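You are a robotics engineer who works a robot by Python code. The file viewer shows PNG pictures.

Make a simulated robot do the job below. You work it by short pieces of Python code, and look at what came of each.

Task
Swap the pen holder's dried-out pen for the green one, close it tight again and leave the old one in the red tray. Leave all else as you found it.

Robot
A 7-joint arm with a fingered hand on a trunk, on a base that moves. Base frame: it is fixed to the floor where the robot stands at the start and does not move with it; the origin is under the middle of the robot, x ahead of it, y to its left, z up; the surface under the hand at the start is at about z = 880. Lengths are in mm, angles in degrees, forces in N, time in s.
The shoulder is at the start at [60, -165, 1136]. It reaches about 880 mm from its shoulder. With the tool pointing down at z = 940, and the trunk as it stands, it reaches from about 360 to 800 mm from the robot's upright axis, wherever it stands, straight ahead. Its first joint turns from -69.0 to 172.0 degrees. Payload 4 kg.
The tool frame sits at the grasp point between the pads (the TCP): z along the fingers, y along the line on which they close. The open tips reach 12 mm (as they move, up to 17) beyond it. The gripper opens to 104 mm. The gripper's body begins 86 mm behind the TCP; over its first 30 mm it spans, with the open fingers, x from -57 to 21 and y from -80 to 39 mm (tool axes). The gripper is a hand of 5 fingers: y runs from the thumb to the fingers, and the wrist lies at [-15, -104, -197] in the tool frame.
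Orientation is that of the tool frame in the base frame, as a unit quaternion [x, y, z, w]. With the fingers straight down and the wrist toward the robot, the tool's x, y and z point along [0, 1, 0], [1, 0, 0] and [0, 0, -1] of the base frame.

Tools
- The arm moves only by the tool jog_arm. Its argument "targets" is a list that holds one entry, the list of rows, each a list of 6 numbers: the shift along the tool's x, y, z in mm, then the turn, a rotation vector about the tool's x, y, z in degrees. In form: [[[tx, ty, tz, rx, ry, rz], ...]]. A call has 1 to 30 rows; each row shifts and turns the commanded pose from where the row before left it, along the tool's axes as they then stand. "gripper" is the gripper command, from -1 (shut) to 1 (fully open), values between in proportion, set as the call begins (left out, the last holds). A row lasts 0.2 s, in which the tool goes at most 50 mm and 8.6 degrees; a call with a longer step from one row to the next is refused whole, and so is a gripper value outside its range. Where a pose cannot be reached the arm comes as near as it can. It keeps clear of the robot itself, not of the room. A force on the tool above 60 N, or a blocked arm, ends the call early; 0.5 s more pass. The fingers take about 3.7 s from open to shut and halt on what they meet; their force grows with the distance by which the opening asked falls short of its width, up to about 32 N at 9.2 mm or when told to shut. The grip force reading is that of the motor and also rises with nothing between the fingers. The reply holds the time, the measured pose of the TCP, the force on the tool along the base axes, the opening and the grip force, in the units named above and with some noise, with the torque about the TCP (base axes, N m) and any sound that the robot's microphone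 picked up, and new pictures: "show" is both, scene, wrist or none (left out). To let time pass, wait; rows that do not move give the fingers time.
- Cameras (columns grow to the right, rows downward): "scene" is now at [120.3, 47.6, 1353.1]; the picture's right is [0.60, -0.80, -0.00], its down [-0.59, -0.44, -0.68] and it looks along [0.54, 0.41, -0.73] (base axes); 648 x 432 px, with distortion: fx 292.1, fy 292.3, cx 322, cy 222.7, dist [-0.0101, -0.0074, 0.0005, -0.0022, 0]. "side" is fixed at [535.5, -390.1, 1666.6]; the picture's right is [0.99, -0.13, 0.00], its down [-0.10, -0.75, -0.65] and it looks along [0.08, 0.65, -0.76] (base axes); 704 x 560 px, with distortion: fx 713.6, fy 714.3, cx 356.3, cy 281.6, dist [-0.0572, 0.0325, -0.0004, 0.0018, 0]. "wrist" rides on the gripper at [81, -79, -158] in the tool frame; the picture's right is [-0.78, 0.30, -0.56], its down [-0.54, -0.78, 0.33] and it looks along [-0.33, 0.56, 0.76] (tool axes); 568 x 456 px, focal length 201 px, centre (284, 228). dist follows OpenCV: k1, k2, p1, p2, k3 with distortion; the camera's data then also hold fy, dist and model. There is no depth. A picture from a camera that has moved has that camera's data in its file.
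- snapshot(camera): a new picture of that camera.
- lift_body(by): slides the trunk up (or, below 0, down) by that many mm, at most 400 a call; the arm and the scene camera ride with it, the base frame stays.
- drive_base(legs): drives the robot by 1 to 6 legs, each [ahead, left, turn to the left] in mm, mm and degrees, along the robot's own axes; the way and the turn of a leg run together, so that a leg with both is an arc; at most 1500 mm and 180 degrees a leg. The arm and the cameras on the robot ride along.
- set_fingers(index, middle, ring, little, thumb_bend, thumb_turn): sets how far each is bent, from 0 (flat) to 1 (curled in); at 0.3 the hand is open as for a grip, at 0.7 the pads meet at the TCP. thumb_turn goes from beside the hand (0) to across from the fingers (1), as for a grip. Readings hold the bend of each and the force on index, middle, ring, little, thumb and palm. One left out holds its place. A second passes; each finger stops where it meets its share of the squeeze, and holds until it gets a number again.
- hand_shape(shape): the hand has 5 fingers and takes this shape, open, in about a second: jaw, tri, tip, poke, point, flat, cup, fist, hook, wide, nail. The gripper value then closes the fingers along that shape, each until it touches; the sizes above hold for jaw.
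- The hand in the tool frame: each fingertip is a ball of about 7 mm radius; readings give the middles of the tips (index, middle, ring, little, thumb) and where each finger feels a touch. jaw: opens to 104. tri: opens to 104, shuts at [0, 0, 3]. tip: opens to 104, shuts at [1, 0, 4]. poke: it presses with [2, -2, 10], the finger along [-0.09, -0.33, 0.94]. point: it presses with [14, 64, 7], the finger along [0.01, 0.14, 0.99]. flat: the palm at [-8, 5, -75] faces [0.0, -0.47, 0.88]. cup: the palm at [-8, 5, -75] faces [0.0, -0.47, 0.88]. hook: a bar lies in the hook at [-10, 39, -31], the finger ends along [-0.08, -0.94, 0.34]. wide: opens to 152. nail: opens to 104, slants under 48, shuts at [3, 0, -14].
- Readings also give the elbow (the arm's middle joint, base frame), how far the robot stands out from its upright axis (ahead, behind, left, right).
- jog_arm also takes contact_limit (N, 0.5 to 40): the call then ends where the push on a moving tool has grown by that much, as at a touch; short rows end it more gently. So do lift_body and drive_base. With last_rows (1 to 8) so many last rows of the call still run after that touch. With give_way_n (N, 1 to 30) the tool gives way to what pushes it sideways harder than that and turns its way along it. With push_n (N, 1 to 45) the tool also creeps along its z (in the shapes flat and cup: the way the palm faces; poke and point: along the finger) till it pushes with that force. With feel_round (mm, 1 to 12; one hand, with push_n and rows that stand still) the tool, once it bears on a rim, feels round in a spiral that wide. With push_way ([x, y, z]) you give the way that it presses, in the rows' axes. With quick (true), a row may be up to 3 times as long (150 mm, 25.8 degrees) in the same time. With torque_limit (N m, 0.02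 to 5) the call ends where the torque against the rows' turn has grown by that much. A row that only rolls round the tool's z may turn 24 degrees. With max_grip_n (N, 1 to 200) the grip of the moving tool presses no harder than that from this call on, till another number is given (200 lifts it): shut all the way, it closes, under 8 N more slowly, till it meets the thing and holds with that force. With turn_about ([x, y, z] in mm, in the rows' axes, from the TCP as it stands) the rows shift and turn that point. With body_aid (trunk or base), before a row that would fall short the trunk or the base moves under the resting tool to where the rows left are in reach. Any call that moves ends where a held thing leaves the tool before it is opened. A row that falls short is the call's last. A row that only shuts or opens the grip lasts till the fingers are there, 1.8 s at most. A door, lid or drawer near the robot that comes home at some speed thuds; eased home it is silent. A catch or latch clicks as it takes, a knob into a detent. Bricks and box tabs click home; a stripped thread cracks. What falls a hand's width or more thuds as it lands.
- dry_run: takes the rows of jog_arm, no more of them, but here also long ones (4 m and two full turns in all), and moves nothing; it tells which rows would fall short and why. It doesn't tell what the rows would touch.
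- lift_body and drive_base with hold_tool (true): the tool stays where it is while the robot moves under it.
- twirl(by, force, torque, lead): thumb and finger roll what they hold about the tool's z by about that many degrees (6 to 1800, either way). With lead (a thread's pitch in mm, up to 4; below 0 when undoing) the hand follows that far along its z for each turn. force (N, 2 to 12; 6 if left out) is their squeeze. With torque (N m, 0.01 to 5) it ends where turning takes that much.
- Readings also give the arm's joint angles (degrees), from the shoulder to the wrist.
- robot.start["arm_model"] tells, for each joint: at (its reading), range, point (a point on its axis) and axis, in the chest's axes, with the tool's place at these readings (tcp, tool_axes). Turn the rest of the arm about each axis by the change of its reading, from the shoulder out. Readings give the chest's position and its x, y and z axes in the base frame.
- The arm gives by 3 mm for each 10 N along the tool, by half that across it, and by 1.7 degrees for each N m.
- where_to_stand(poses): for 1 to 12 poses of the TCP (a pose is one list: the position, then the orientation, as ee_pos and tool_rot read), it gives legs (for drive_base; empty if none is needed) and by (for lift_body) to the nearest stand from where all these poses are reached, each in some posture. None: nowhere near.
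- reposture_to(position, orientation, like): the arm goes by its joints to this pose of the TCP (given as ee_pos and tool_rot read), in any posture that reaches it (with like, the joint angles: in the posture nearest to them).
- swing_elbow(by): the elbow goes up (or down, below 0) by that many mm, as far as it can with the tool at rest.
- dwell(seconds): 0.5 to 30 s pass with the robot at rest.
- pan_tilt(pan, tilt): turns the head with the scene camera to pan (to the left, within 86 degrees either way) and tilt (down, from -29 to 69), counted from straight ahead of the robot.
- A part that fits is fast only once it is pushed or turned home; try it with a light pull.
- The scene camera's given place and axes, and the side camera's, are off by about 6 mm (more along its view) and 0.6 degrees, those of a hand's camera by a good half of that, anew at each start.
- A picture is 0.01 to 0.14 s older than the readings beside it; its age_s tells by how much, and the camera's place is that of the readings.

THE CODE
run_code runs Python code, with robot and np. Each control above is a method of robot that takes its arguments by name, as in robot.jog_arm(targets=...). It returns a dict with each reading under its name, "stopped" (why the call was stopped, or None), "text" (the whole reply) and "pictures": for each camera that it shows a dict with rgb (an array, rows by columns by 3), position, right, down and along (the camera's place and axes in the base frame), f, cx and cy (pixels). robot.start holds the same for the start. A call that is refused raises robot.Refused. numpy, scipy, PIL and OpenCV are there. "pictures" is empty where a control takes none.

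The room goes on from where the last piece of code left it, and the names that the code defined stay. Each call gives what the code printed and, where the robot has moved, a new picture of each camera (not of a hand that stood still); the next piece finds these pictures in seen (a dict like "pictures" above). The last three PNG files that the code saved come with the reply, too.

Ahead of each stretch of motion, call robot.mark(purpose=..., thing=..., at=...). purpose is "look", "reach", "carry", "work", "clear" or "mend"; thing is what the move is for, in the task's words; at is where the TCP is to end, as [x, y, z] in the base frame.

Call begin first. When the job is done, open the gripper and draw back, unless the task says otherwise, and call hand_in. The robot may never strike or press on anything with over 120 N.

Request:
begin()

```text
The code runs in /workdir/runs/start0.
time: 0.0
ee_pos: [440.5, -32.6, 1111.4]
tool_rot: [0.707, 0.708, 0.0, -0.001]
contact_force: [0.1, 0.4, 0.5]
torque: [0.0, 0.01, -0.02]
grip_width: 103.8
grip_force: 0.0
shape: jaw
bend: [0.3, 0.3, 0.3, 0.3, 0.3, 0.97]
finger forces: [0.1, 0.1, 0.0, 0.1, 0.0, 0.1]
fingertips: [[5.7, 58.1, 3.7], [-11.2, 59.9, 4.3], [-28.2, 58.8, 0.2], [-43.0, 57.0, -19.3], [0.5, -58.8, 2.4]]
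joint angles: [93.1, 31.7, -57.7, 124.2, 71.7, -115.4, 80.1]
elbow: [356.2, -328.9, 1162.5]
trunk travel left (down, up): [-631.0, 279.0]
robot x, y, heading: [-0.4, -2.4, -0.2]
stands out: [516.0, 240.0, 240.0, 407.0]
chest position: [2.5, -2.0, 1135.2]
chest axes: [[1.0, 0.0, -0.0025], [0.0, 1.0, 0.0019], [0.0025, -0.0019, 1.0]]
head pan, tilt: [36.8, 46.9]
at 0 s; pictures: scene, wrist, side
```

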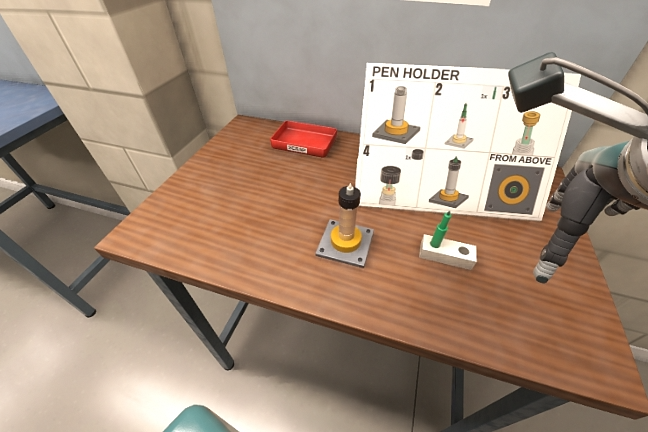

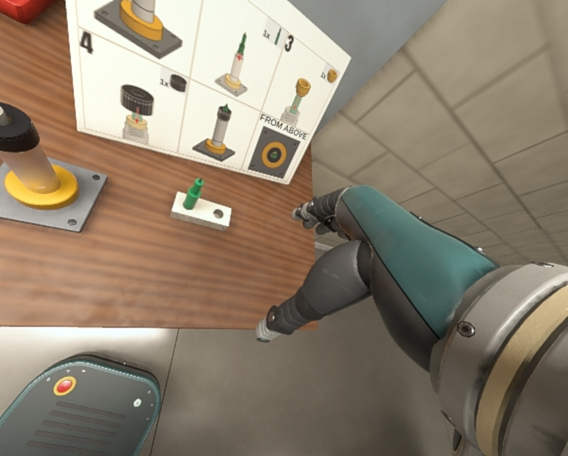

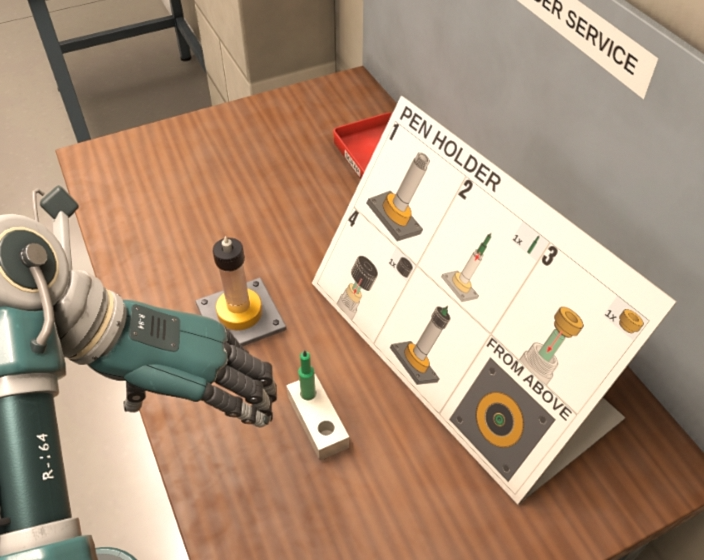

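```python
import cv2, json
from PIL import Image
print(robot.start.keys())
print(robot.start['arm_model'])
P0=robot.start['pictures']
for k,v in P0.items():
    print(k,{a:(b if a!='rgb' else b.shape) for a,b in v.items()})
def crop(p,box,s,name):
    im=Image.fromarray(np.asarray(p['rgb'] if isinstance(p,dict) else p).astype(np.uint8)).crop(box)
    im=im.resize((int(im.width*s),int(im.height*s)),Image.BICUBIC); im.save(name)
crop(P0['side'],(310,90,690,510),3,'a.png')
crop(P0['side'],(180,220,380,470),5,'b.png')
crop(P0['scene'],(300,50,590,280),4.5,'c.png')
```

```text
dict_keys(['stopped', 'text', 'time', 'ee_pos', 'tool_rot', 'contact_force', 'torque', 'grip_width', 'grip_force', 'shape', 'bend', 'finger forces', 'fingertips', 'joint angles', 'elbow', 'trunk travel left (down, up)', 'robot x, y, heading', 'stands out', 'chest position', 'chest axes', 'head pan, tilt', 'pictures', 'arm_model'])
{'at': [93.1, 31.73, -57.69, 124.21, 71.69, -115.41, 80.07], 'range': [[-66.0, 170.0], [-23.0, 147.0], [-147.0, 147.0], [2.0, 144.0], [-164.0, 164.0], [-115.0, 115.0], [-172.0, 172.0]], 'point': [[57.2, -92.8, 0.2], [57.2, -162.8, 0.4], [143.8, -216.4, 5.4], [354.2, -327.2, 28.2], [359.0, -236.6, 79.7], [329.5, -42.7, 174.0], [362.8, -42.8, 130.2]], 'axis': [[0.0, -1.0, 0.0019], [0.0565, -0.0019, -0.9984], [0.8492, -0.5258, 0.0491], [-0.3284, -0.453, 0.8288], [-0.1354, 0.891, 0.4333], [0.7843, -0.1708, 0.5964], [0.605, -0.0024, -0.7962]], 'slides': [False, False, False, False, False, False, False], 'tcp': [434.8, -28.2, -22.9], 'tool_axes': [[0.0001, 1.0, -0.0029], [1.0, 0.0, 0.0039], [0.0039, -0.0029, -1.0]]}
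scene {'position': array([ 120.3,   47.6, 1353.1]), 'right': array([ 0.5993, -0.8005, -0.003 ]), 'down': array([-0.5864, -0.4364, -0.6824]), 'along': array([ 0.5449,  0.4108, -0.731 ]), 'f': 292.1, 'cx': 322.0, 'cy': 222.7, 'fy': 292.3, 'dist': array([-0.0101, -0.0074,  0.0005, -0.0022,  0.    ]), 'model': 'radial', 'age_s': 0.016, 'rgb': (432, 648, 3)}
wrist {'position': array([ 362.8,   48.4, 1268.7]), 'right': array([ 0.2967, -0.7763,  0.5562]), 'down': array([-0.7762, -0.5354, -0.3332]), 'along': array([ 0.5564, -0.3329, -0.7613]), 'f': 200.6, 'cx': 284.0, 'cy': 228.0, 'age_s': 0.045, 'rgb': (456, 568, 3)}
side {'position': array([ 535.5, -390.1, 1666.6]), 'right': array([ 0.992 , -0.1265,  0.    ]), 'down': array([-0.0959, -0.752 , -0.6522]), 'along': array([ 0.0825,  0.6469, -0.7581]), 'f': 713.6, 'cx': 356.3, 'cy': 281.6, 'fy': 714.3, 'dist': array([-0.0572,  0.0325, -0.0004,  0.0018,  0.    ]), 'model': 'radial', 'age_s': 0.086, 'rgb': (560, 704, 3)}
at 0 s; pictures: a.png, b.png, c.png
```

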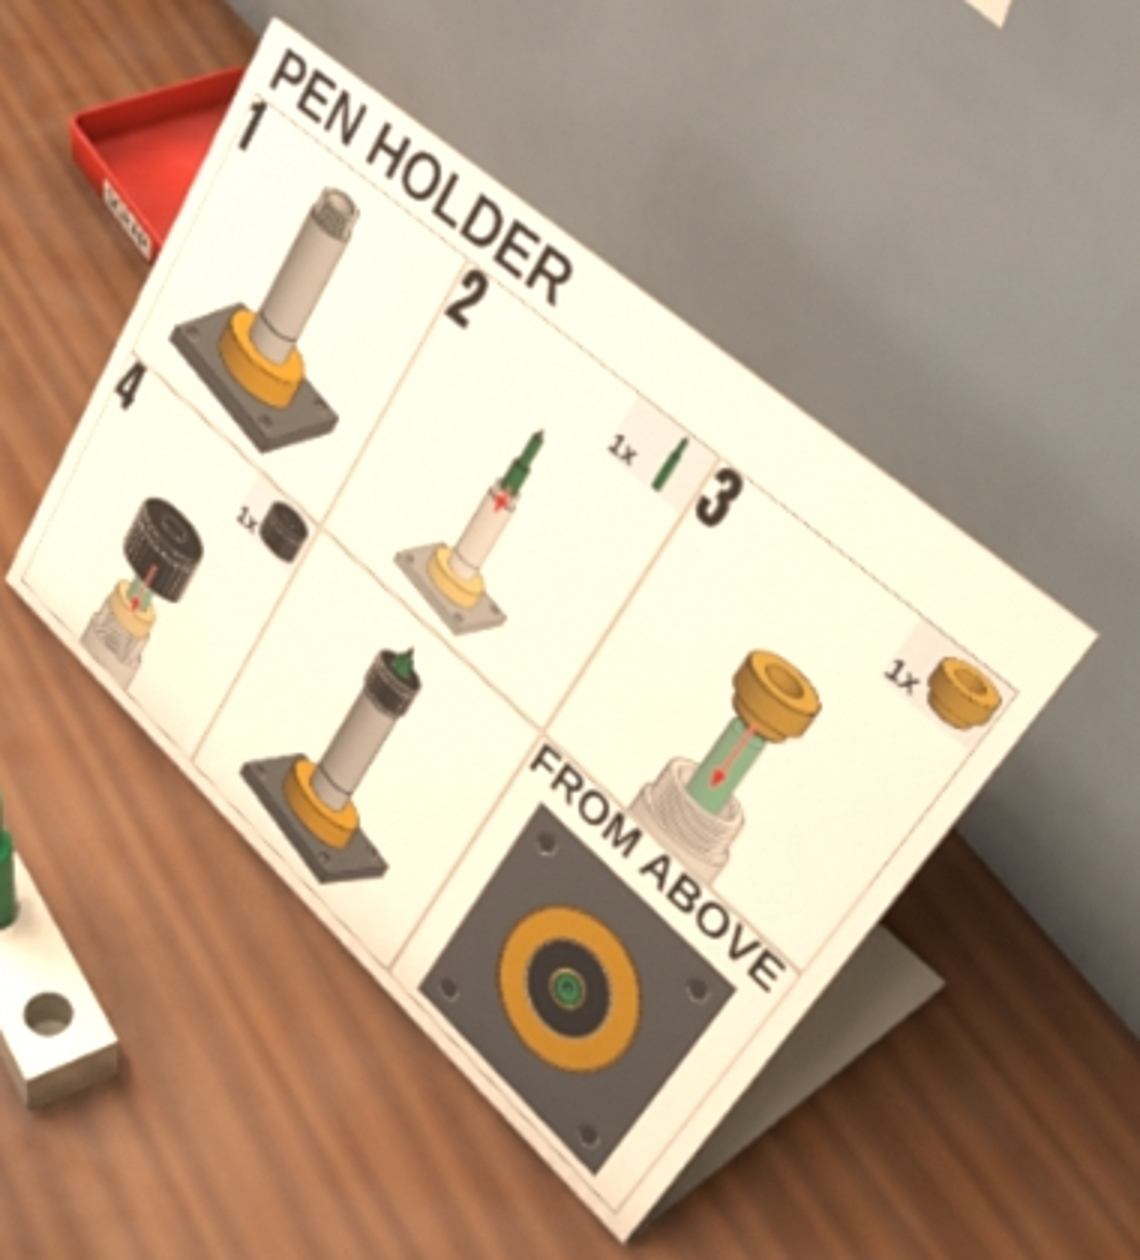

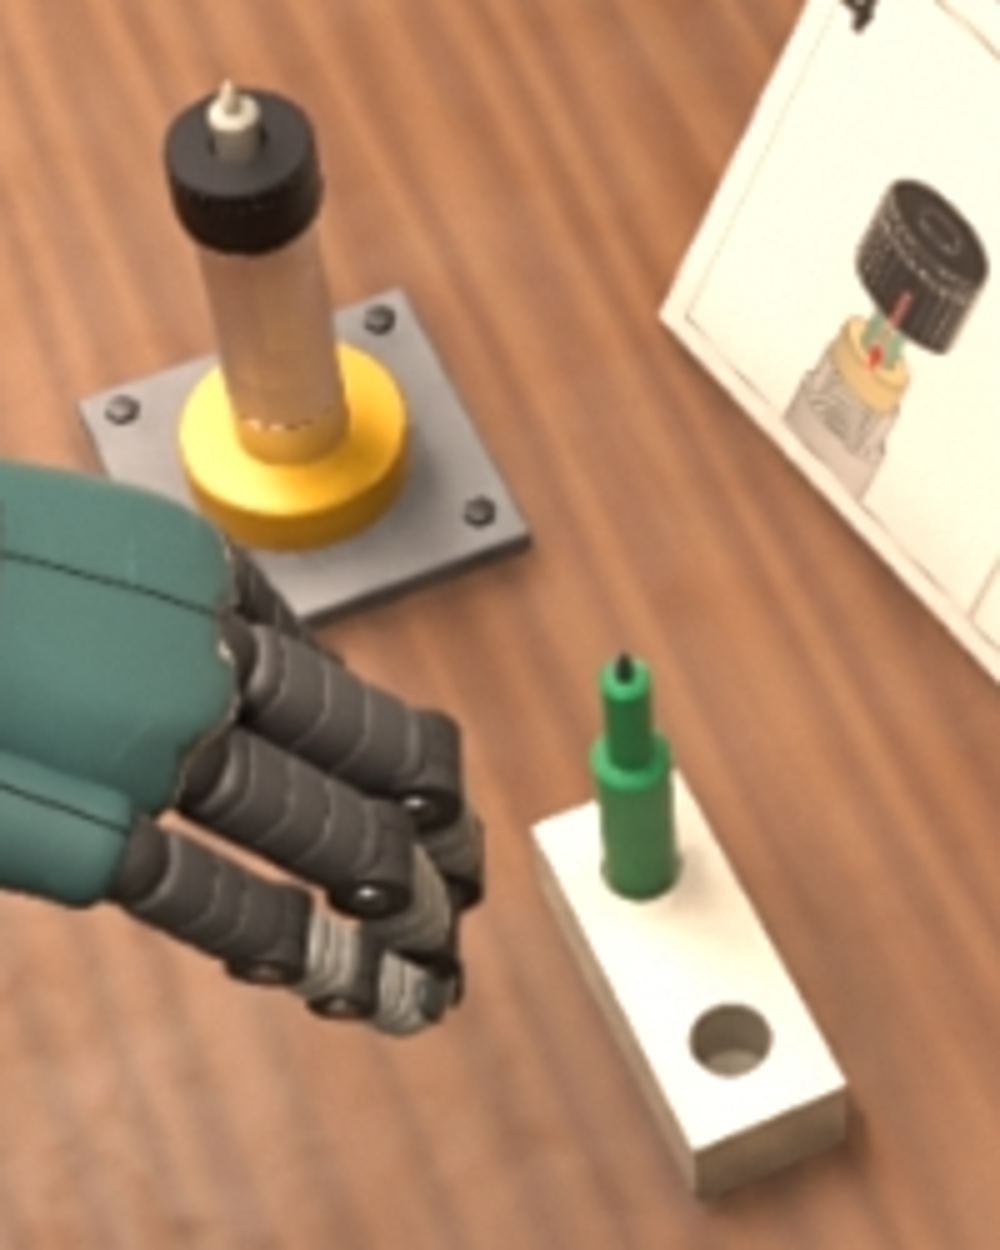

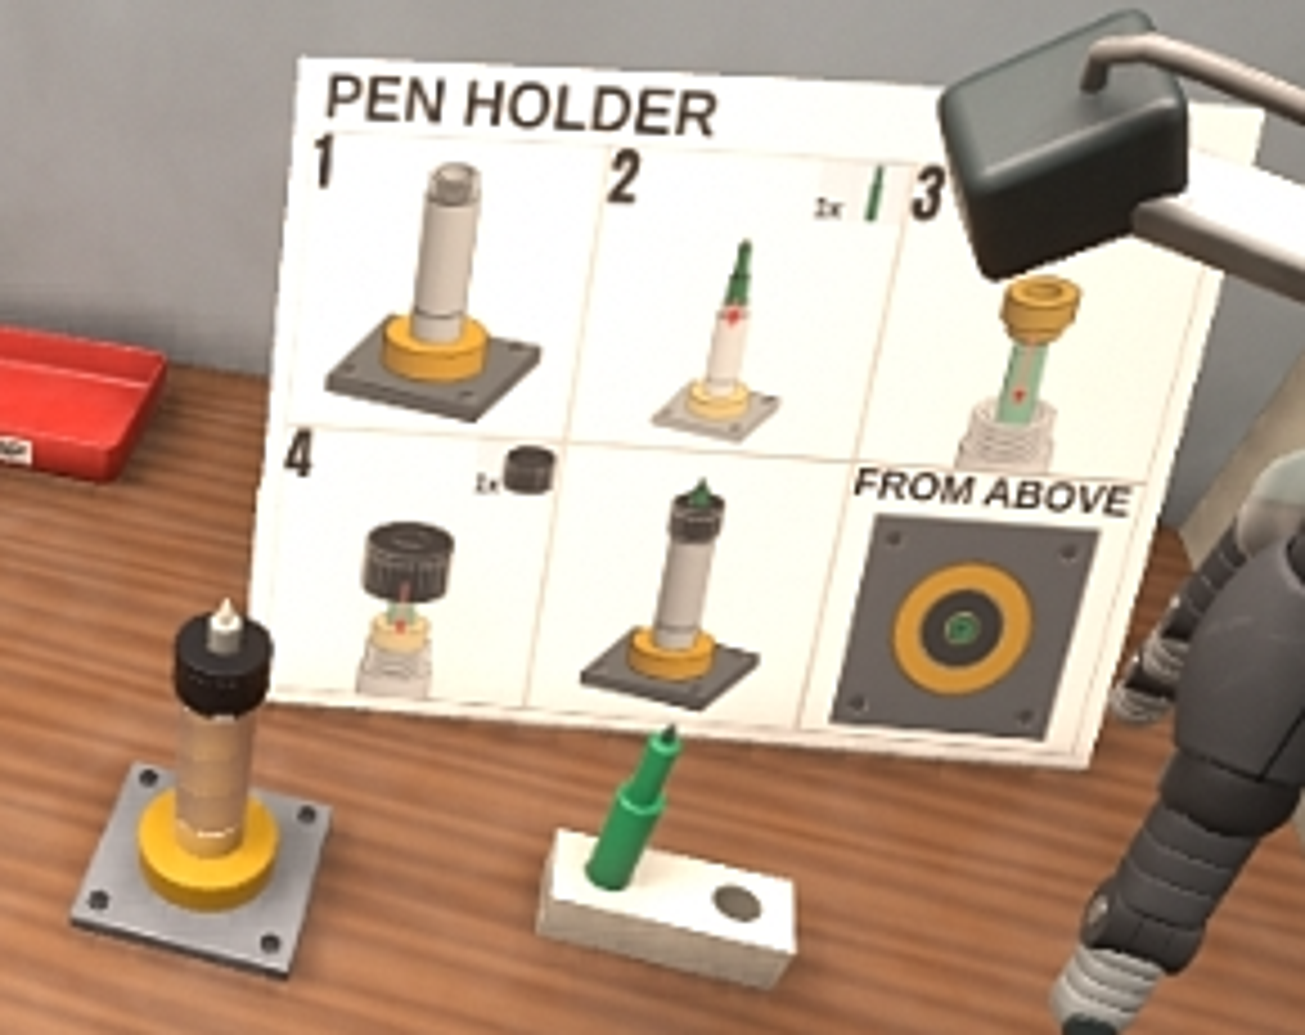

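```python
from scipy.spatial.transform import Rotation as Rot
def snap(cam,n=1):
    acc=None
    for i in range(n):
        r=robot.snapshot(camera=cam); p=r['pictures'][cam]
        a=np.asarray(p['rgb']).astype(float)
        acc=a if acc is None else acc+a
    p=dict(p); p['rgb']=(acc/n).round().astype(np.uint8); return p
def KD(p):
    K=np.array([[p['f'],0,p['cx']],[0,p.get('fy',p['f']),p['cy']],[0,0,1.]])
    return K,np.array(p.get('dist',np.zeros(5)),float)
def Rm(p): 
    R=np.array([p['right'],p['down'],p['along']],float).T
    u,s,vt=np.linalg.svd(R); return u@vt
def ray(p,uv):
    K,D=KD(p)
    x=cv2.undistortPoints(np.array([[uv]],float),K,D)[0,0]
    d=Rm(p)@np.array([x[0],x[1],1]); return np.array(p['position'],float),d/np.linalg.norm(d)
def proj(p,X):
    K,D=KD(p); X=np.atleast_2d(X).astype(float)
    c=(X-p['position'])@Rm(p)
    return cv2.projectPoints(c,np.zeros(3),np.zeros(3),K,D)[0][:,0]
def onz(p,uv,z):
    o,d=ray(p,uv); return o+d*(z-o[2])/d[2]
def tri(obs):
    A=np.zeros((3,3));b=np.zeros(3);rs=[ray(p,uv) for p,uv in obs]
    for o,d in rs:
        M=np.eye(3)-np.outer(d,d);A+=M;b+=M@o
    X=np.linalg.solve(A,b)
    return X.round(1),[round(float(np.linalg.norm(np.cross(X-o,d))),1) for o,d in rs]
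np.set_printoptions(suppress=True,precision=2)
S={c:snap(c,6) for c in ['scene','side','wrist']}
crop(S['side'],(190,225,300,355),9,'a.png')
crop(S['scene'],(305,175,385,275),12,'b.png')
crop(S['wrist'],(0,90,240,240),5,'c.png')
print(robot.snapshot(camera='side')['text'])
```

```text
taken
at 0 s; pictures: a.png, b.png, c.png
```

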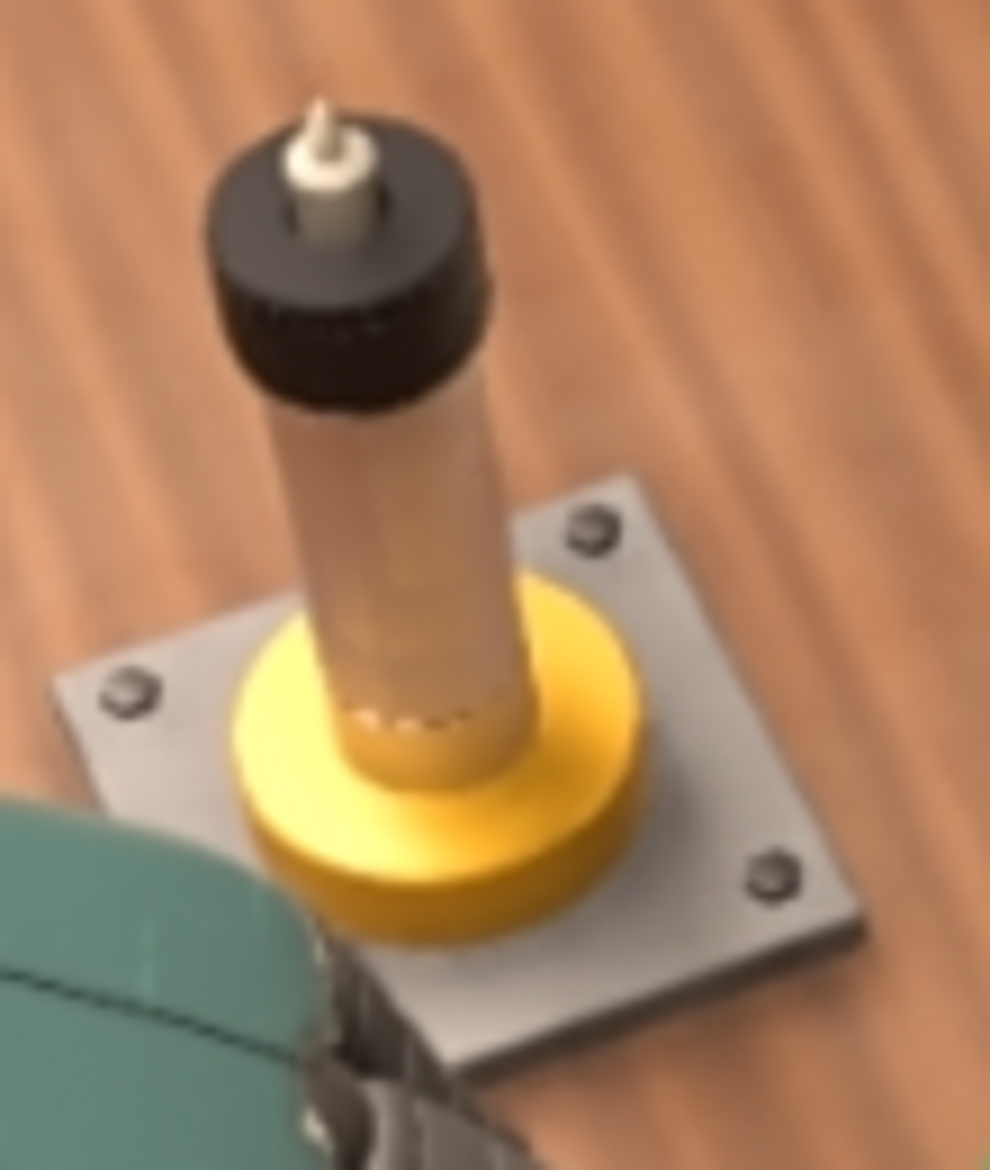

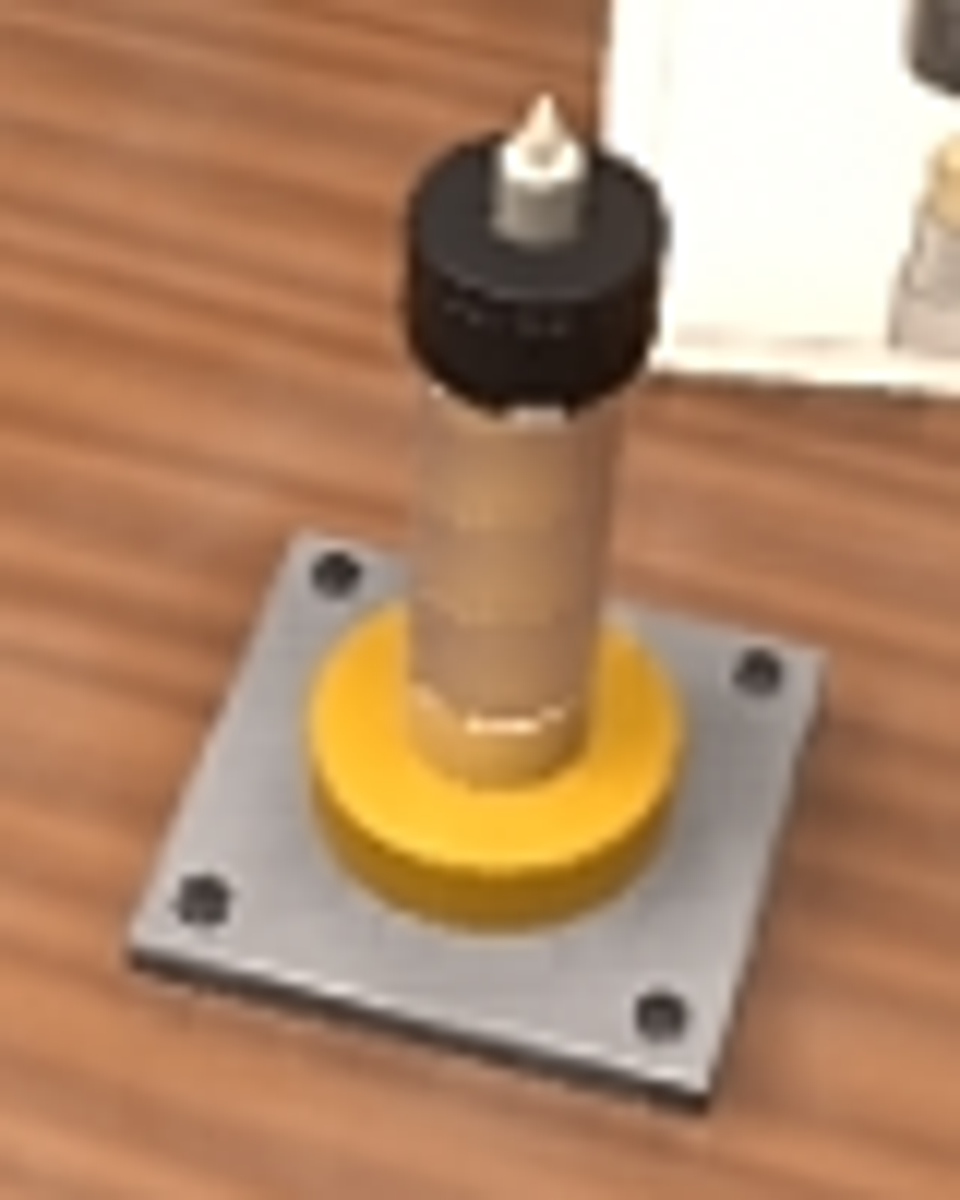

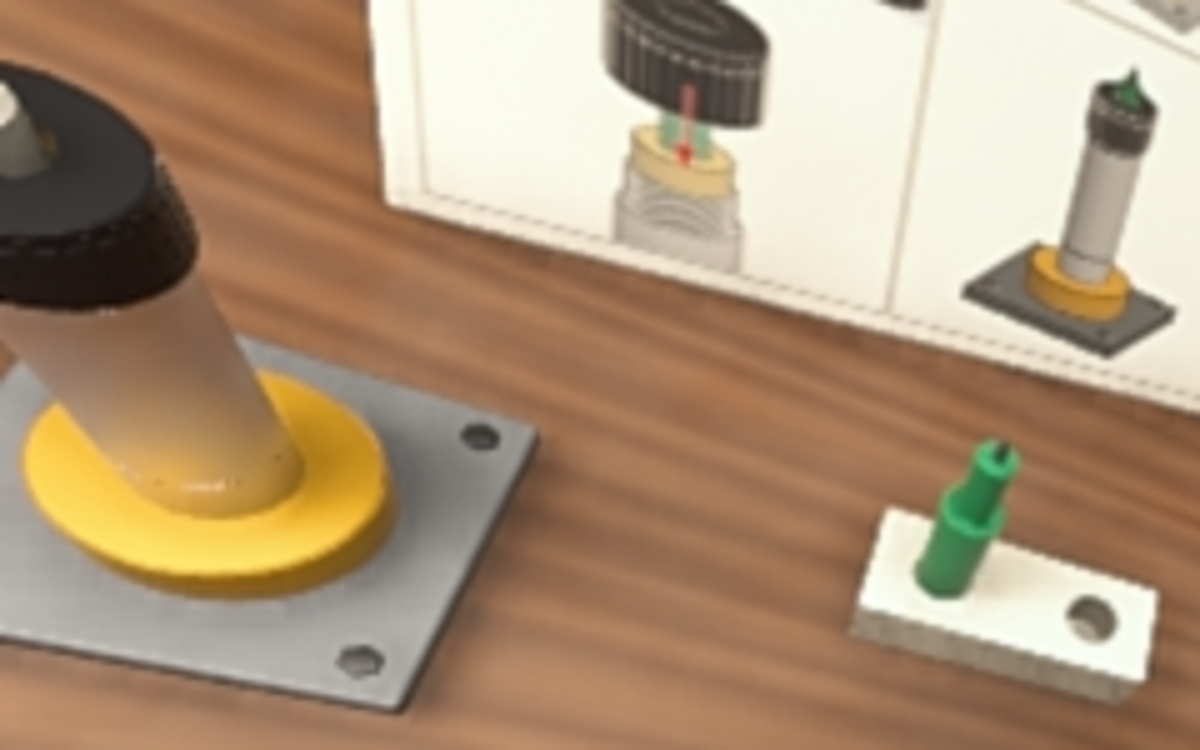

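```python
def cp(x0,y0,s): return lambda X,Y:(x0+X/s,y0+Y/s)
a=cp(190,225,9); b=cp(305,175,12); c=cp(0,90,5); a2=cp(180,220,5); b2=cp(300,50,4.5)
sd,sc,wr=S['side'],S['scene'],S['wrist']
F={
'oldtip':[(sd,a(320,97)),(sc,b(546,92))],
'oldneck':[(sd,a(330,158)),(sc,b(541,155))],
'captop':[(sd,a(343,213)),(sc,b(537,213))],
'bolt_fl':[(sd,a(594,528)),(sc,b(337,570))],
'bolt_nl':[(sd,a(130,690)),(sc,b(204,898))],
'bolt_fr':[(sd,a(773,875)),(sc,b(759,670)),(wr,c(480,436))],
'bolt_nr':[(sc,b(661,1013)),(wr,c(360,660))],
'pl_fr':[(sd,a(864,912)),(sc,b(828,652)),(wr,c(537,427))],
'pl_nr':[(sd,a(450,1068)),(sc,b(709,1092)),(wr,c(398,707))],
'yel':[(sd,a(436,722)),(sc,b(497,727)),(wr,c(207,470))],
'gtip':[(sd,a2(625,652)),(sc,b2(673,724)),(wr,c(1007,441))],
'gneck':[(sd,a2(625,677)),(sc,b2(665,741)),(wr,c(997,458))],
'gsh':[(sd,a2(631,757)),(sc,b2(640,800)),(wr,c(972,510))],
'hole':[(sd,a2(731,1040)),(sc,b2(738,903)),(wr,c(1091,619))],
'blk_nl':[(sd,a2(532,828)),(sc,b2(540,897)),(wr,c(858,603))],
'blk_fr':[(sd,a2(846,1082)),(sc,b2(794,881)),(wr,c(1158,591))],
'blk_nr':[(sd,a2(694,1152)),(sc,b2(797,952)),(wr,c(1145,683))],
'blk_nr_b':[(sd,a2(699,1198)),(sc,b2(775,988)),(wr,c(1120,703))],
'card_bl':[(sd,a2(660,316)),(wr,c(385,204))],
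'card_br':[(sd,(310+625/3,90+1243/3)),(sc,b2(1087,770)),(wr,(288,184))],
'card_tl':[(sd,(310+274/3,90+17/3)),(sc,b2(299,57))],
'card_tr':[(sd,(310+1098/3,90+635/3)),(sc,b2(1263,107)),(wr,(351,58))],
'table_nl':[(sd,(57,150)),(sc,(95,248))],
'table_fl':[(sd,(361,66)),(sc,(238,115))],
'tray_nl':[(sd,(310+72/3,90+118/3)),(sc,(271,139))],
}
for k,v in F.items(): print(k,*tri(v), tri(v[:2])[0] if len(v)==3 else '')
crop(sc,(255,105,355,170),12,'a.png')
crop(sd,(275,340,360,465),10,'b.png')
```

```text
oldtip [ 453.9  238.5 1041.3] [0.9, 0.9] 
oldneck [ 453.7  238.2 1029.9] [1.1, 1.1] 
captop [ 454.   238.2 1018.8] [1.1, 1.1] 
bolt_fl [477.3 286.2 892.7] [1.3, 1.3] 
bolt_nl [404.  261.4 892.7] [0.8, 0.8] 
bolt_fr [504.9 213.  894. ] [3.9, 2.7, 5.9] [501.9 213.1 892.7]
bolt_nr [440.4 194.7 877.5] [0.8, 0.8] 
pl_fr [518.1 206.3 891.5] [3.8, 2.8, 5.9] [515.1 206.5 889.9]
pl_nr [441.4 187.3 868.7] [12.9, 6.1, 7.3] [445.5 190.4 866.9]
yel [455.6 238.  907.5] [3.3, 1.7, 4.9] [453.  236.9 907.3]
gtip [ 539.7   84.1 1002.1] [3.1, 3.9, 6.0] [537.4  85.5 999. ]
gneck [539.3  84.2 992.7] [3.4, 3.7, 5.9] [537.   85.5 989.7]
gsh [539.1  84.3 959.2] [3.5, 3.6, 6.2] [536.5  85.3 956.5]
hole [556.1  33.2 911.7] [3.5, 3.0, 5.4] [553.8  33.9 909.3]
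blk_nl [513.7 101.4 906.8] [4.4, 4.6, 7.2] [510.5 103.3 904. ]
blk_fr [581.7  17.6 913.3] [3.4, 3.6, 5.9] [579.5  18.5 910.2]
blk_nr [544.6   4.4 912.6] [3.4, 3.5, 5.4] [542.4   5.6 909.8]
blk_nr_b [544.6   5.  887. ] [3.0, 2.9, 5.1] [542.3   5.7 884.8]
card_bl [557.5 273.6 899.6] [3.3, 3.3] 
card_br [763.3 -79.6 890.3] [3.6, 3.6, 6.0] [762.5 -79.2 885.9]
card_tl [ 687.9  358.9 1141.5] [1.6, 1.6] 
card_tr [ 890.5   -5.8 1147. ] [3.3, 4.2, 4.1] [ 893.1   -3.8 1142.8]
table_nl [136.5 653.8 875.3] [0.8, 0.8] 
table_fl [701.1 837.7 880.8] [1.1, 1.1] 
tray_nl [623.6 605.5 909.5] [1.5, 1.5]
at 0 s; pictures: a.png, b.png
```

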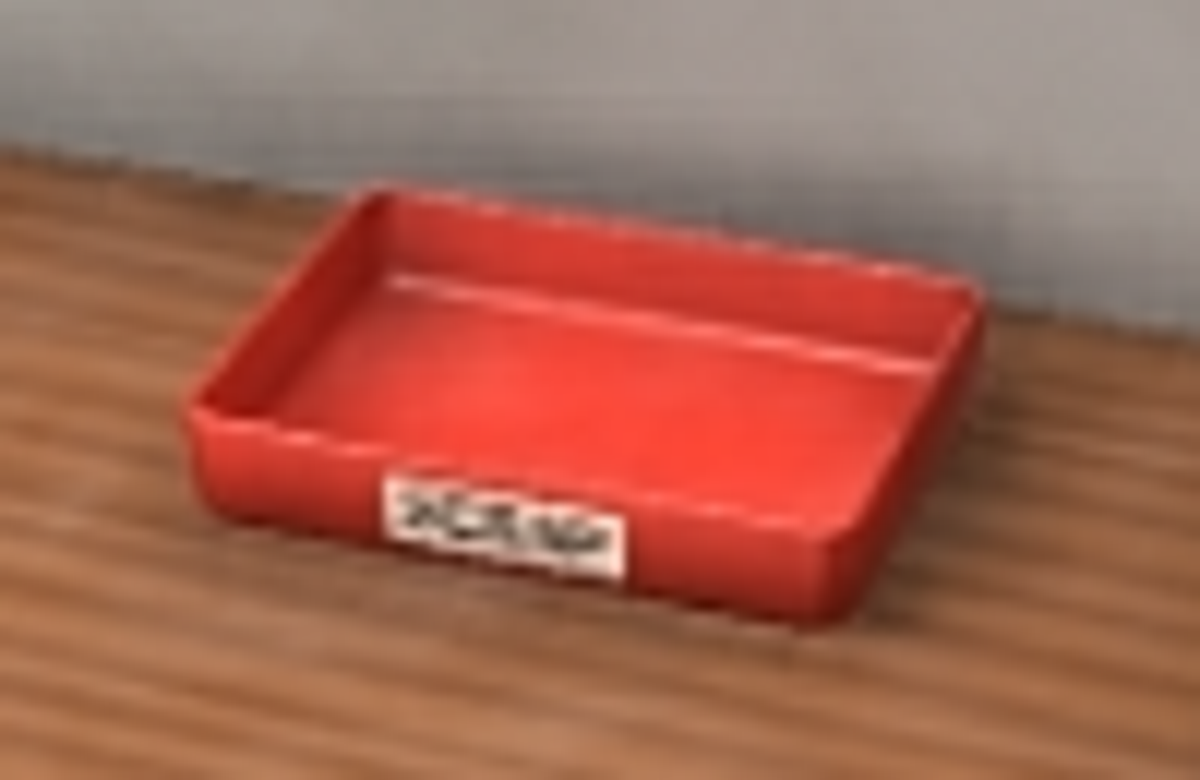

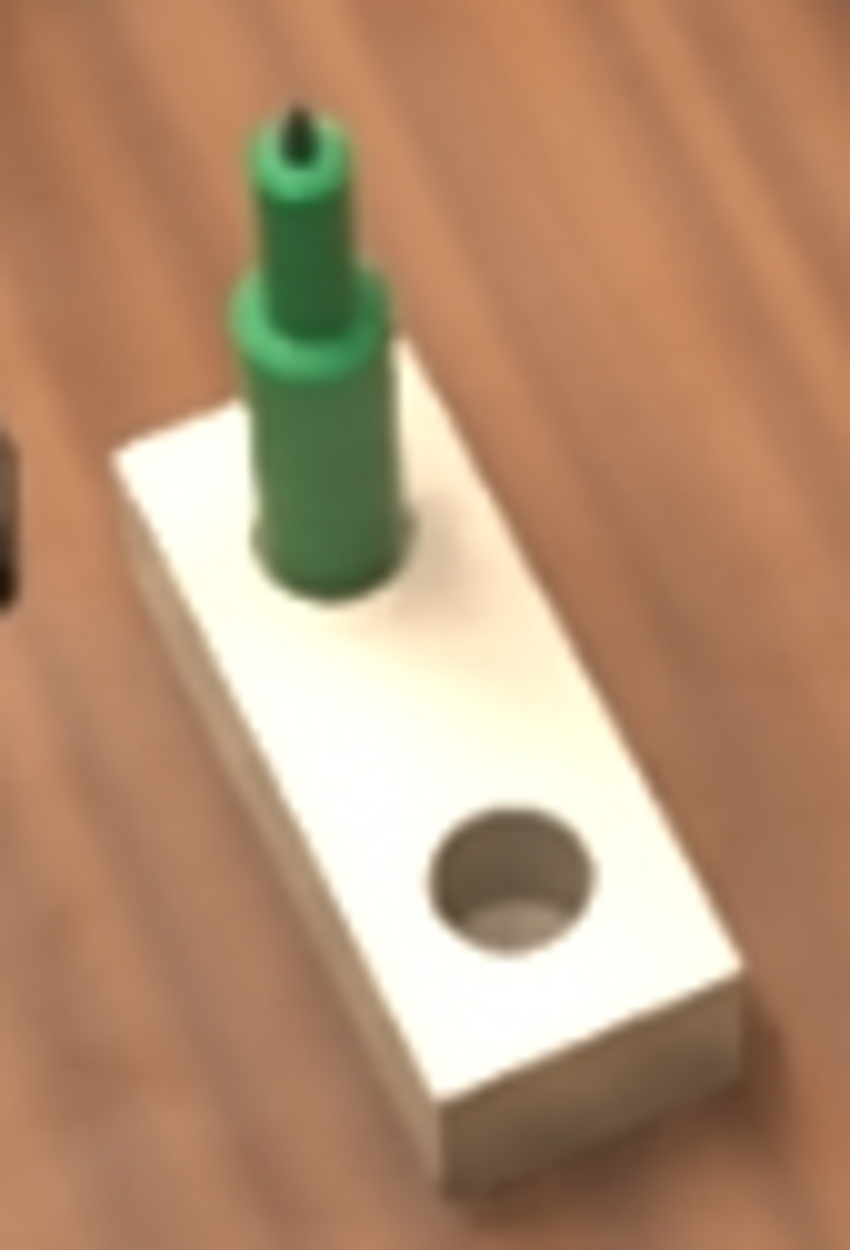

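```python
t=cp(255,105,12)
TR=[onz(sc,t(*uv),908) for uv in [(185,408),(375,182),(990,283),(840,535)]]
print(np.array(TR),np.mean(TR,0))
for uv in [(95,248),(300,307),(500,366),(647,412)]: print('edge',onz(sc,uv,880))
for uv in [(57,150),(135,400),(185,558)]: print('edge',onz(sd,uv,880))
print('leg',onz(sc,(228,367),0))
R0=np.array([[0,1,0],[1,0,0],[0,0,-1.]]).T
def Ry(psi): return Rot.from_euler('z',psi,degrees=True).as_matrix()@R0
def Q(R): return Rot.from_matrix(R).as_quat().tolist()
am=robot.start['arm_model']
q0=np.array(am['at']);PT=np.array(am['point']);AX=np.array(am['axis']);RG=np.array(am['range'])
AX/=np.linalg.norm(AX,axis=1)[:,None]
def fk(q):
    R=np.eye(3);p=np.zeros(3);pts=[]
    for i in range(7):
        pts.append(R@PT[i]+p)
        Ri=Rot.from_rotvec(AX[i]*np.radians(q[i]-q0[i])).as_matrix()
        p=p+R@(PT[i]-Ri@PT[i]);R=R@Ri
    return R@np.array(am['tcp'])+p,R@np.array(am['tool_axes']).T,np.array(pts)
from scipy.optimize import least_squares
def ik(p,R,qi,stand):
    x,y,h,z=stand;Rb=Rot.from_euler('z',h,degrees=True).as_matrix()
    pl=Rb.T@(np.array(p)-[x,y,z]);Rl=Rb.T@R
    def f(q):
        a,b,_=fk(q);return np.r_[a-pl,200*Rot.from_matrix(b@Rl.T).as_rotvec(),0.01*(q-qi)]
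    s=least_squares(f,np.clip(qi,RG[:,0]+3.1,RG[:,1]-3.1),bounds=(RG[:,0]+3,RG[:,1]-3),max_nfev=40)
    return s.x,np.linalg.norm(s.fun[:6]),fk(s.x)[2]@Rb.T+[x,y,z]
poses=[[454,238,1010]+Q(Ry(p)) for p in (0,60,120)]+[[454,238,1130]+Q(Ry(40)),[537,85,975]+Q(Ry(40)),[685,555,980]+Q(Ry(40)),[430,110,895]+Q(Ry(40))]
print(robot.where_to_stand(poses=poses)['text'])
```

```text
[[625.64 611.1  908.  ]
 [734.8  647.84 908.  ]
 [787.6  490.79 908.  ]
 [674.97 454.23 908.  ]] [705.75 550.99 908.  ]
edge [136.25 646.57 880.  ]
edge [288.99 223.58 880.  ]
edge [396.18 -84.97 880.  ]
edge [ 455.77 -278.05  880.  ]
edge [138.56 649.06 880.  ]
edge [314.29 118.66 880.  ]
edge [383.05 -92.74 880.  ]
leg [198.78 621.09   0.  ]
legs: [[75.0, 300.0, 0.0]]
by: 0.0
at 0 s; pictures: scene, wrist, side
```

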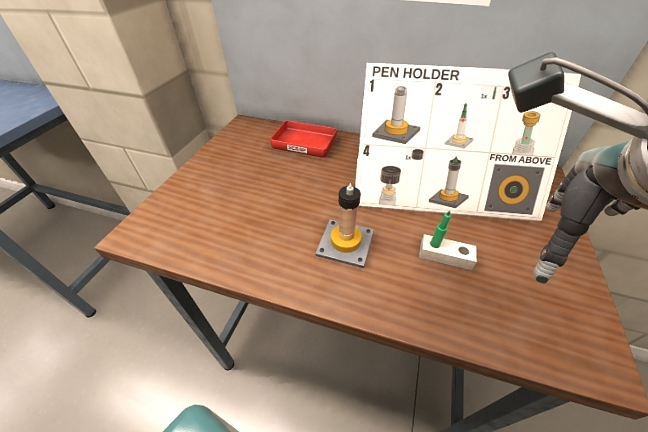

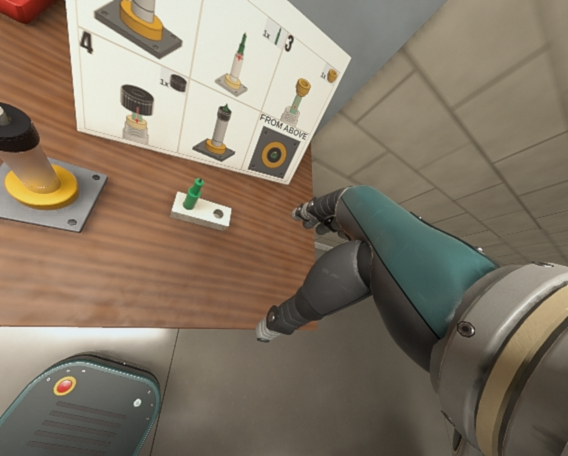

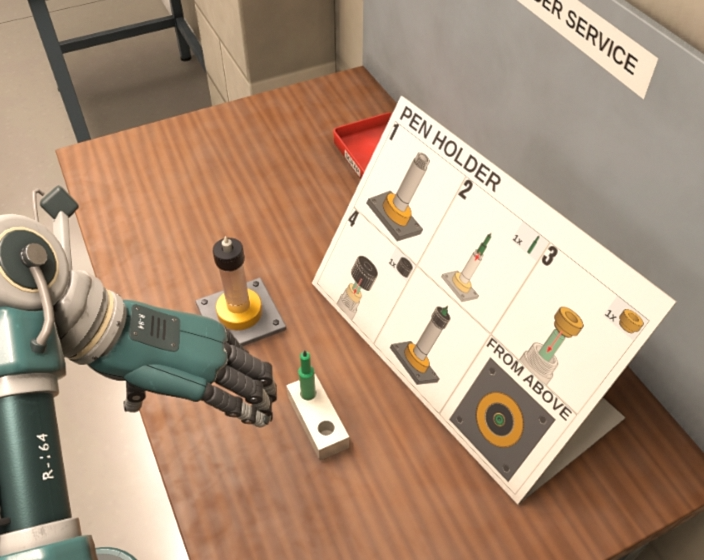

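```python
def ikc(p,R,qi,stand,w=0.02):
    # IK that keeps joints off their limits, elbow low/outside
    x,y,h,z=stand;Rb=Rot.from_euler('z',h,degrees=True).as_matrix()
    pl=Rb.T@(np.array(p)-[x,y,z]);Rl=Rb.T@R
    mid=RG.mean(1);hw=(RG[:,1]-RG[:,0])/2
    def f(q):
        a,b,_=fk(q);return np.r_[a-pl,200*Rot.from_matrix(b@Rl.T).as_rotvec(),0.003*(q-qi),1.0*((q-mid)/hw)**3]
    s=least_squares(f,np.clip(qi,RG[:,0]+1.1,RG[:,1]-1.1),bounds=(RG[:,0]+1,RG[:,1]-1),max_nfev=60)
    return s.x,np.linalg.norm(s.fun[:6]),fk(s.x)[2]@Rb.T+[x,y,z]
for stand in [(0,0,0,1135),(0,300,18,1135),(0,300,18,1260),(-30,330,18,1330)]:
    print(stand)
    for nm,p,ps in [('holder',[454,238,1010],[-30,0,30,60,90,120,150]),('above',[454,238,1125],[0,30,60,90]),('green',[537,85,975],[0,30,60]),('table',[430,100,890],[0,30,60]),('tray',[695,550,975],[30,60])]:
        q=q0.copy()
        for psi in ps:
            q,e,pts=ikc(p,Ry(psi),q,stand)
            print('  ',nm,psi,q.round(),round(e,1),pts[3].round())
```

```text
(0, 0, 0, 1135)
   holder -30 [ 116.  -18. -101.   78.   87.  -97.  123.] 0.0 [ 344.  -37. 1270.]
   holder 0 [113.  -9. -98.  92.  76. -85. 102.] 0.0 [ 365.  -93. 1262.]
   holder 30 [105.   1. -92.  98.  69. -73.  73.] 0.0 [ 386. -147. 1223.]
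   holder 60 [ 96.   6. -85.  95.  77. -64.  34.] 0.0 [ 395. -178. 1175.]
   holder 90 [ 90.   5. -78.  85.  96. -65. -10.] 0.0 [ 398. -172. 1142.]
   holder 120 [ 89.  -2. -76.  69. 113. -78. -49.] 0.0 [ 396. -133. 1138.]
   holder 150 [ 93. -12. -80.  49. 124. -96. -83.] 0.0 [ 384.  -70. 1158.]
   above 0 [125.  -8. -93.  84.  88. -87.  91.] 0.0 [ 331.  -97. 1327.]
   above 30 [118.   1. -87.  90.  85. -75.  64.] 0.0 [ 357. -147. 1297.]
   above 60 [109.   5. -80.  88.  92. -69.  28.] 0.0 [ 377. -171. 1251.]
   above 90 [103.   2. -74.  77. 107. -72. -12.] 0.0 [ 388. -158. 1216.]
   green 0 [100.  18. -95. 103.  62. -83.  88.] 0.0 [ 382. -246. 1193.]
   green 30 [ 93.  25. -87. 104.  65. -70.  53.] 0.0 [ 373. -290. 1153.]
   green 60 [ 85.  27. -77.  97.  81. -64.  10.] 0.0 [ 368. -300. 1114.]
   table 0 [  96.   13. -104.  119.   53.  -88.  111.] 0.0 [ 392. -219. 1165.]
   table 30 [ 85.  24. -95. 122.  47. -75.  74.] 0.0 [ 374. -284. 1108.]
   table 60 [ 77.  30. -84. 118.  61. -62.  31.] 0.0 [ 354. -316. 1067.]
   tray 30 [ 87. -22. -90.  44.  53. -32.  54.] 183.4 [ 364.  -17. 1118.]
   tray 60 [ 87. -22. -90.  40.  77. -25.  12.] 179.7 [ 365.  -17. 1118.]
(0, 300, 18, 1135)
   holder -30 [ 123.   56. -111.  136.   77. -103.  122.] 0.0 [ 355.  -41. 1244.]
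   holder 0 [110.  70. -94. 140.  68. -92.  87.] 0.0 [ 322.  -95. 1180.]
   holder 30 [ 92.  80. -75. 138.  76. -75.  48.] 0.0 [ 281. -128. 1144.]
   holder 60 [ 79.  82. -64. 129.  95. -66.   6.] 0.0 [ 269. -136. 1133.]
   holder 90 [ 74.  77. -59. 118. 113. -73. -31.] 0.0 [ 293. -120. 1120.]
   holder 120 [ 82.  69. -68. 108. 125. -87. -60.] 0.0 [ 331.  -91. 1125.]
   holder 150 [ 95.  61. -85. 100. 132. -99. -87.] 0.0 [ 365.  -56. 1155.]
   above 0 [ 127.   65.  -91.  130.   86. -100.   79.] 0.0 [ 319.  -83. 1233.]
   above 30 [115.  74. -78. 128.  93. -87.  45.] 0.0 [ 301. -110. 1189.]
   above 60 [104.  76. -69. 120. 107. -81.   8.] 0.0 [ 298. -116. 1168.]
   above 90 [ 99.  72. -67. 110. 122. -85. -25.] 0.0 [ 318. -101. 1164.]
   green 0 [ -6.  80.  20. 125.  61. -82.  48.] 0.0 [ 221. -152. 1080.]
   green 30 [-13.  76.  30. 117.  79. -74.   9.] 0.0 [ 208. -153. 1060.]
   green 60 [ -5.  81.  19. 105. 103. -74. -29.] 0.0 [ 223. -153. 1086.]
   table 0 [  92.  104. -104.  143.   48.  -65.   66.] 6.7 [ 146. -175. 1129.]
   table 30 [ 59. 110. -77. 137.  68. -37.  27.] 0.0 [ 126. -172. 1192.]
   table 60 [ 63. 107. -79. 127. 108. -41. -33.] 0.0 [ 138. -174. 1176.]
   tray 30 [ 87.  12. -77.  56.  61. -67.  33.] 0.0 [ 441.  218. 1125.]
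   tray 60 [ 85.  11. -69.  46.  79. -65. -11.] 0.0 [ 440.  222. 1116.]
(0, 300, 18, 1260)
   holder -30 [  95.   57. -107.  137.   53. -102.  128.] 0.0 [ 381.  -36. 1271.]
   holder 0 [ 76.  70. -88. 141.  41. -87.  91.] 0.0 [ 324.  -96. 1230.]
   holder 30 [ 59.  80. -70. 139.  50. -62.  54.] 0.0 [ 273. -132. 1228.]
   holder 60 [ 50.  83. -59. 130.  77. -50.   6.] 0.0 [ 259. -139. 1230.]
   holder 90 [ 45.  76. -50. 119. 102. -61. -38.] 0.0 [ 278. -124. 1203.]
   holder 120 [ 58.  69. -60. 109. 113. -78. -68.] 0.0 [ 318.  -94. 1195.]
   holder 150 [ 76.  61. -81. 101. 120. -90. -94.] 0.0 [ 361.  -58. 1220.]
   above 0 [104.  70. -90. 141.  66. -93.  87.] 0.0 [ 324.  -95. 1293.]
   above 30 [ 88.  80. -74. 138.  74. -74.  48.] 0.0 [ 280. -129. 1265.]
   above 60 [ 77.  83. -63. 130.  94. -65.   6.] 0.0 [ 267. -137. 1256.]
   above 90 [ 71.  77. -58. 119. 112. -72. -32.] 0.0 [ 292. -121. 1242.]
   green 0 [ 48.  91. -65. 123.  46. -55.  66.] 0.0 [ 223. -157. 1260.]
   green 30 [ 38.  95. -57. 115.  75. -35.  17.] 0.0 [ 211. -160. 1277.]
   green 60 [ 37.  91. -53. 104. 112. -43. -42.] 0.0 [ 225. -156. 1260.]
   table 0 [ 29.  93. -72. 135.  14. -53.  95.] 0.0 [ 215. -159. 1263.]
   table 30 [ 17.  99. -63. 128.  19. -23.  68.] 0.0 [ 207. -160. 1300.]
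   table 60 [-23. 109. -29. 119.  -4.   6.  76.] 0.0 [ 258. -129. 1348.]
   tray 30 [ 74.  11. -74.  54.  51. -59.  34.] 0.0 [ 429.  221. 1175.]
   tray 60 [ 73.  10. -66.  43.  73. -56. -15.] 0.0 [ 427.  227. 1172.]
(-30, 330, 18, 1330)
   holder -30 [ 68.  63. -91. 129.  36. -98. 117.] 0.0 [ 319.  -36. 1266.]
   holder 0 [ 51.  73. -74. 133.  30. -76.  85.] 0.0 [ 264.  -81. 1261.]
   holder 30 [ 40.  80. -62. 129.  43. -50.  49.] 0.0 [ 230. -106. 1280.]
   holder 60 [ 34.  81. -53. 120.  77. -41.  -6.] 0.0 [ 225. -108. 1279.]
   holder 90 [ 32.  73. -44. 109. 101. -58. -51.] 0.0 [ 243.  -91. 1244.]
   holder 120 [ 48.  66. -57.  98. 110. -77. -80.] 0.0 [ 283.  -60. 1236.]
   holder 150 [  67.   60.  -79.   91.  115.  -90. -105.] 0.0 [ 328.  -24. 1262.]
   above 0 [ 77.  76. -78. 138.  51. -85.  80.] 0.0 [ 268.  -87. 1313.]
   above 30 [ 64.  85. -65. 134.  64. -62.  42.] 0.0 [ 225. -113. 1317.]
   above 60 [ 55.  85. -55. 124.  91. -55.  -5.] 0.0 [ 220. -115. 1315.]
   above 90 [ 52.  78. -48. 113. 109. -68. -44.] 0.0 [ 249.  -97. 1288.]
   green 0 [ 39.  86. -65. 110.  40. -44.  66.] 0.0 [ 210. -119. 1305.]
   green 30 [ 29.  88. -56. 102.  78. -28.   7.] 0.0 [ 202. -122. 1311.]
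   green 60 [ 14.  80. -31.  90. 110. -46. -53.] 0.0 [ 209. -114. 1268.]
   table 0 [ 19.  86. -68. 120.   7. -44.  97.] 0.0 [ 198. -123. 1296.]
   table 30 [ 12.  90. -61. 113.  15. -16.  66.] 0.0 [ 192. -127. 1317.]
   table 60 [-57. 104.   0. 103.   9.  11.  60.] 0.0 [ 251.  -97. 1358.]
   tray 30 [ 69.   9. -71.  41.  50. -49.  25.] 0.0 [ 388.  259. 1214.]
   tray 60 [ 70.   3. -58.  22.  76. -50. -35.] 0.0 [ 384.  291. 1226.]
at 0 s; pictures: none, as the robot has not moved
```

```python
crop(sc,(130,250,300,432),6,'a.png')
crop(wr,(0,320,200,456),5,'b.png')
for z in (200,250,300):
    print(z,[onz(wr,uv,z)[:2].round().tolist() for uv in [(0,418),(30,380),(55,362),(85,353),(120,360),(150,372),(161,390),(160,420),(152,455)]])
    print(z,[onz(sc,uv,z)[:2].round().tolist() for uv in [(163,431),(185,408),(197,404),(215,412),(236,431)]])
```

```text
200 [[20.0, 197.0], [109.0, 200.0], [164.0, 178.0], [207.0, 121.0], [216.0, 11.0], [208.0, -106.0], [166.0, -177.0], [85.0, -226.0], [-5.0, -256.0]]
200 [[-74.0, 554.0], [10.0, 552.0], [43.0, 529.0], [64.0, 461.0], [71.0, 363.0]]
250 [[36.0, 190.0], [121.0, 193.0], [174.0, 172.0], [214.0, 118.0], [223.0, 13.0], [215.0, -99.0], [175.0, -166.0], [98.0, -213.0], [13.0, -241.0]]
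250 [[-65.0, 532.0], [15.0, 530.0], [46.0, 508.0], [67.0, 443.0], [73.0, 350.0]]
300 [[52.0, 183.0], [133.0, 186.0], [183.0, 166.0], [222.0, 114.0], [230.0, 14.0], [222.0, -92.0], [185.0, -156.0], [111.0, -200.0], [30.0, -227.0]]
300 [[-57.0, 510.0], [20.0, 508.0], [49.0, 487.0], [69.0, 425.0], [75.0, 336.0]]
at 0 s; pictures: a.png, b.png
```

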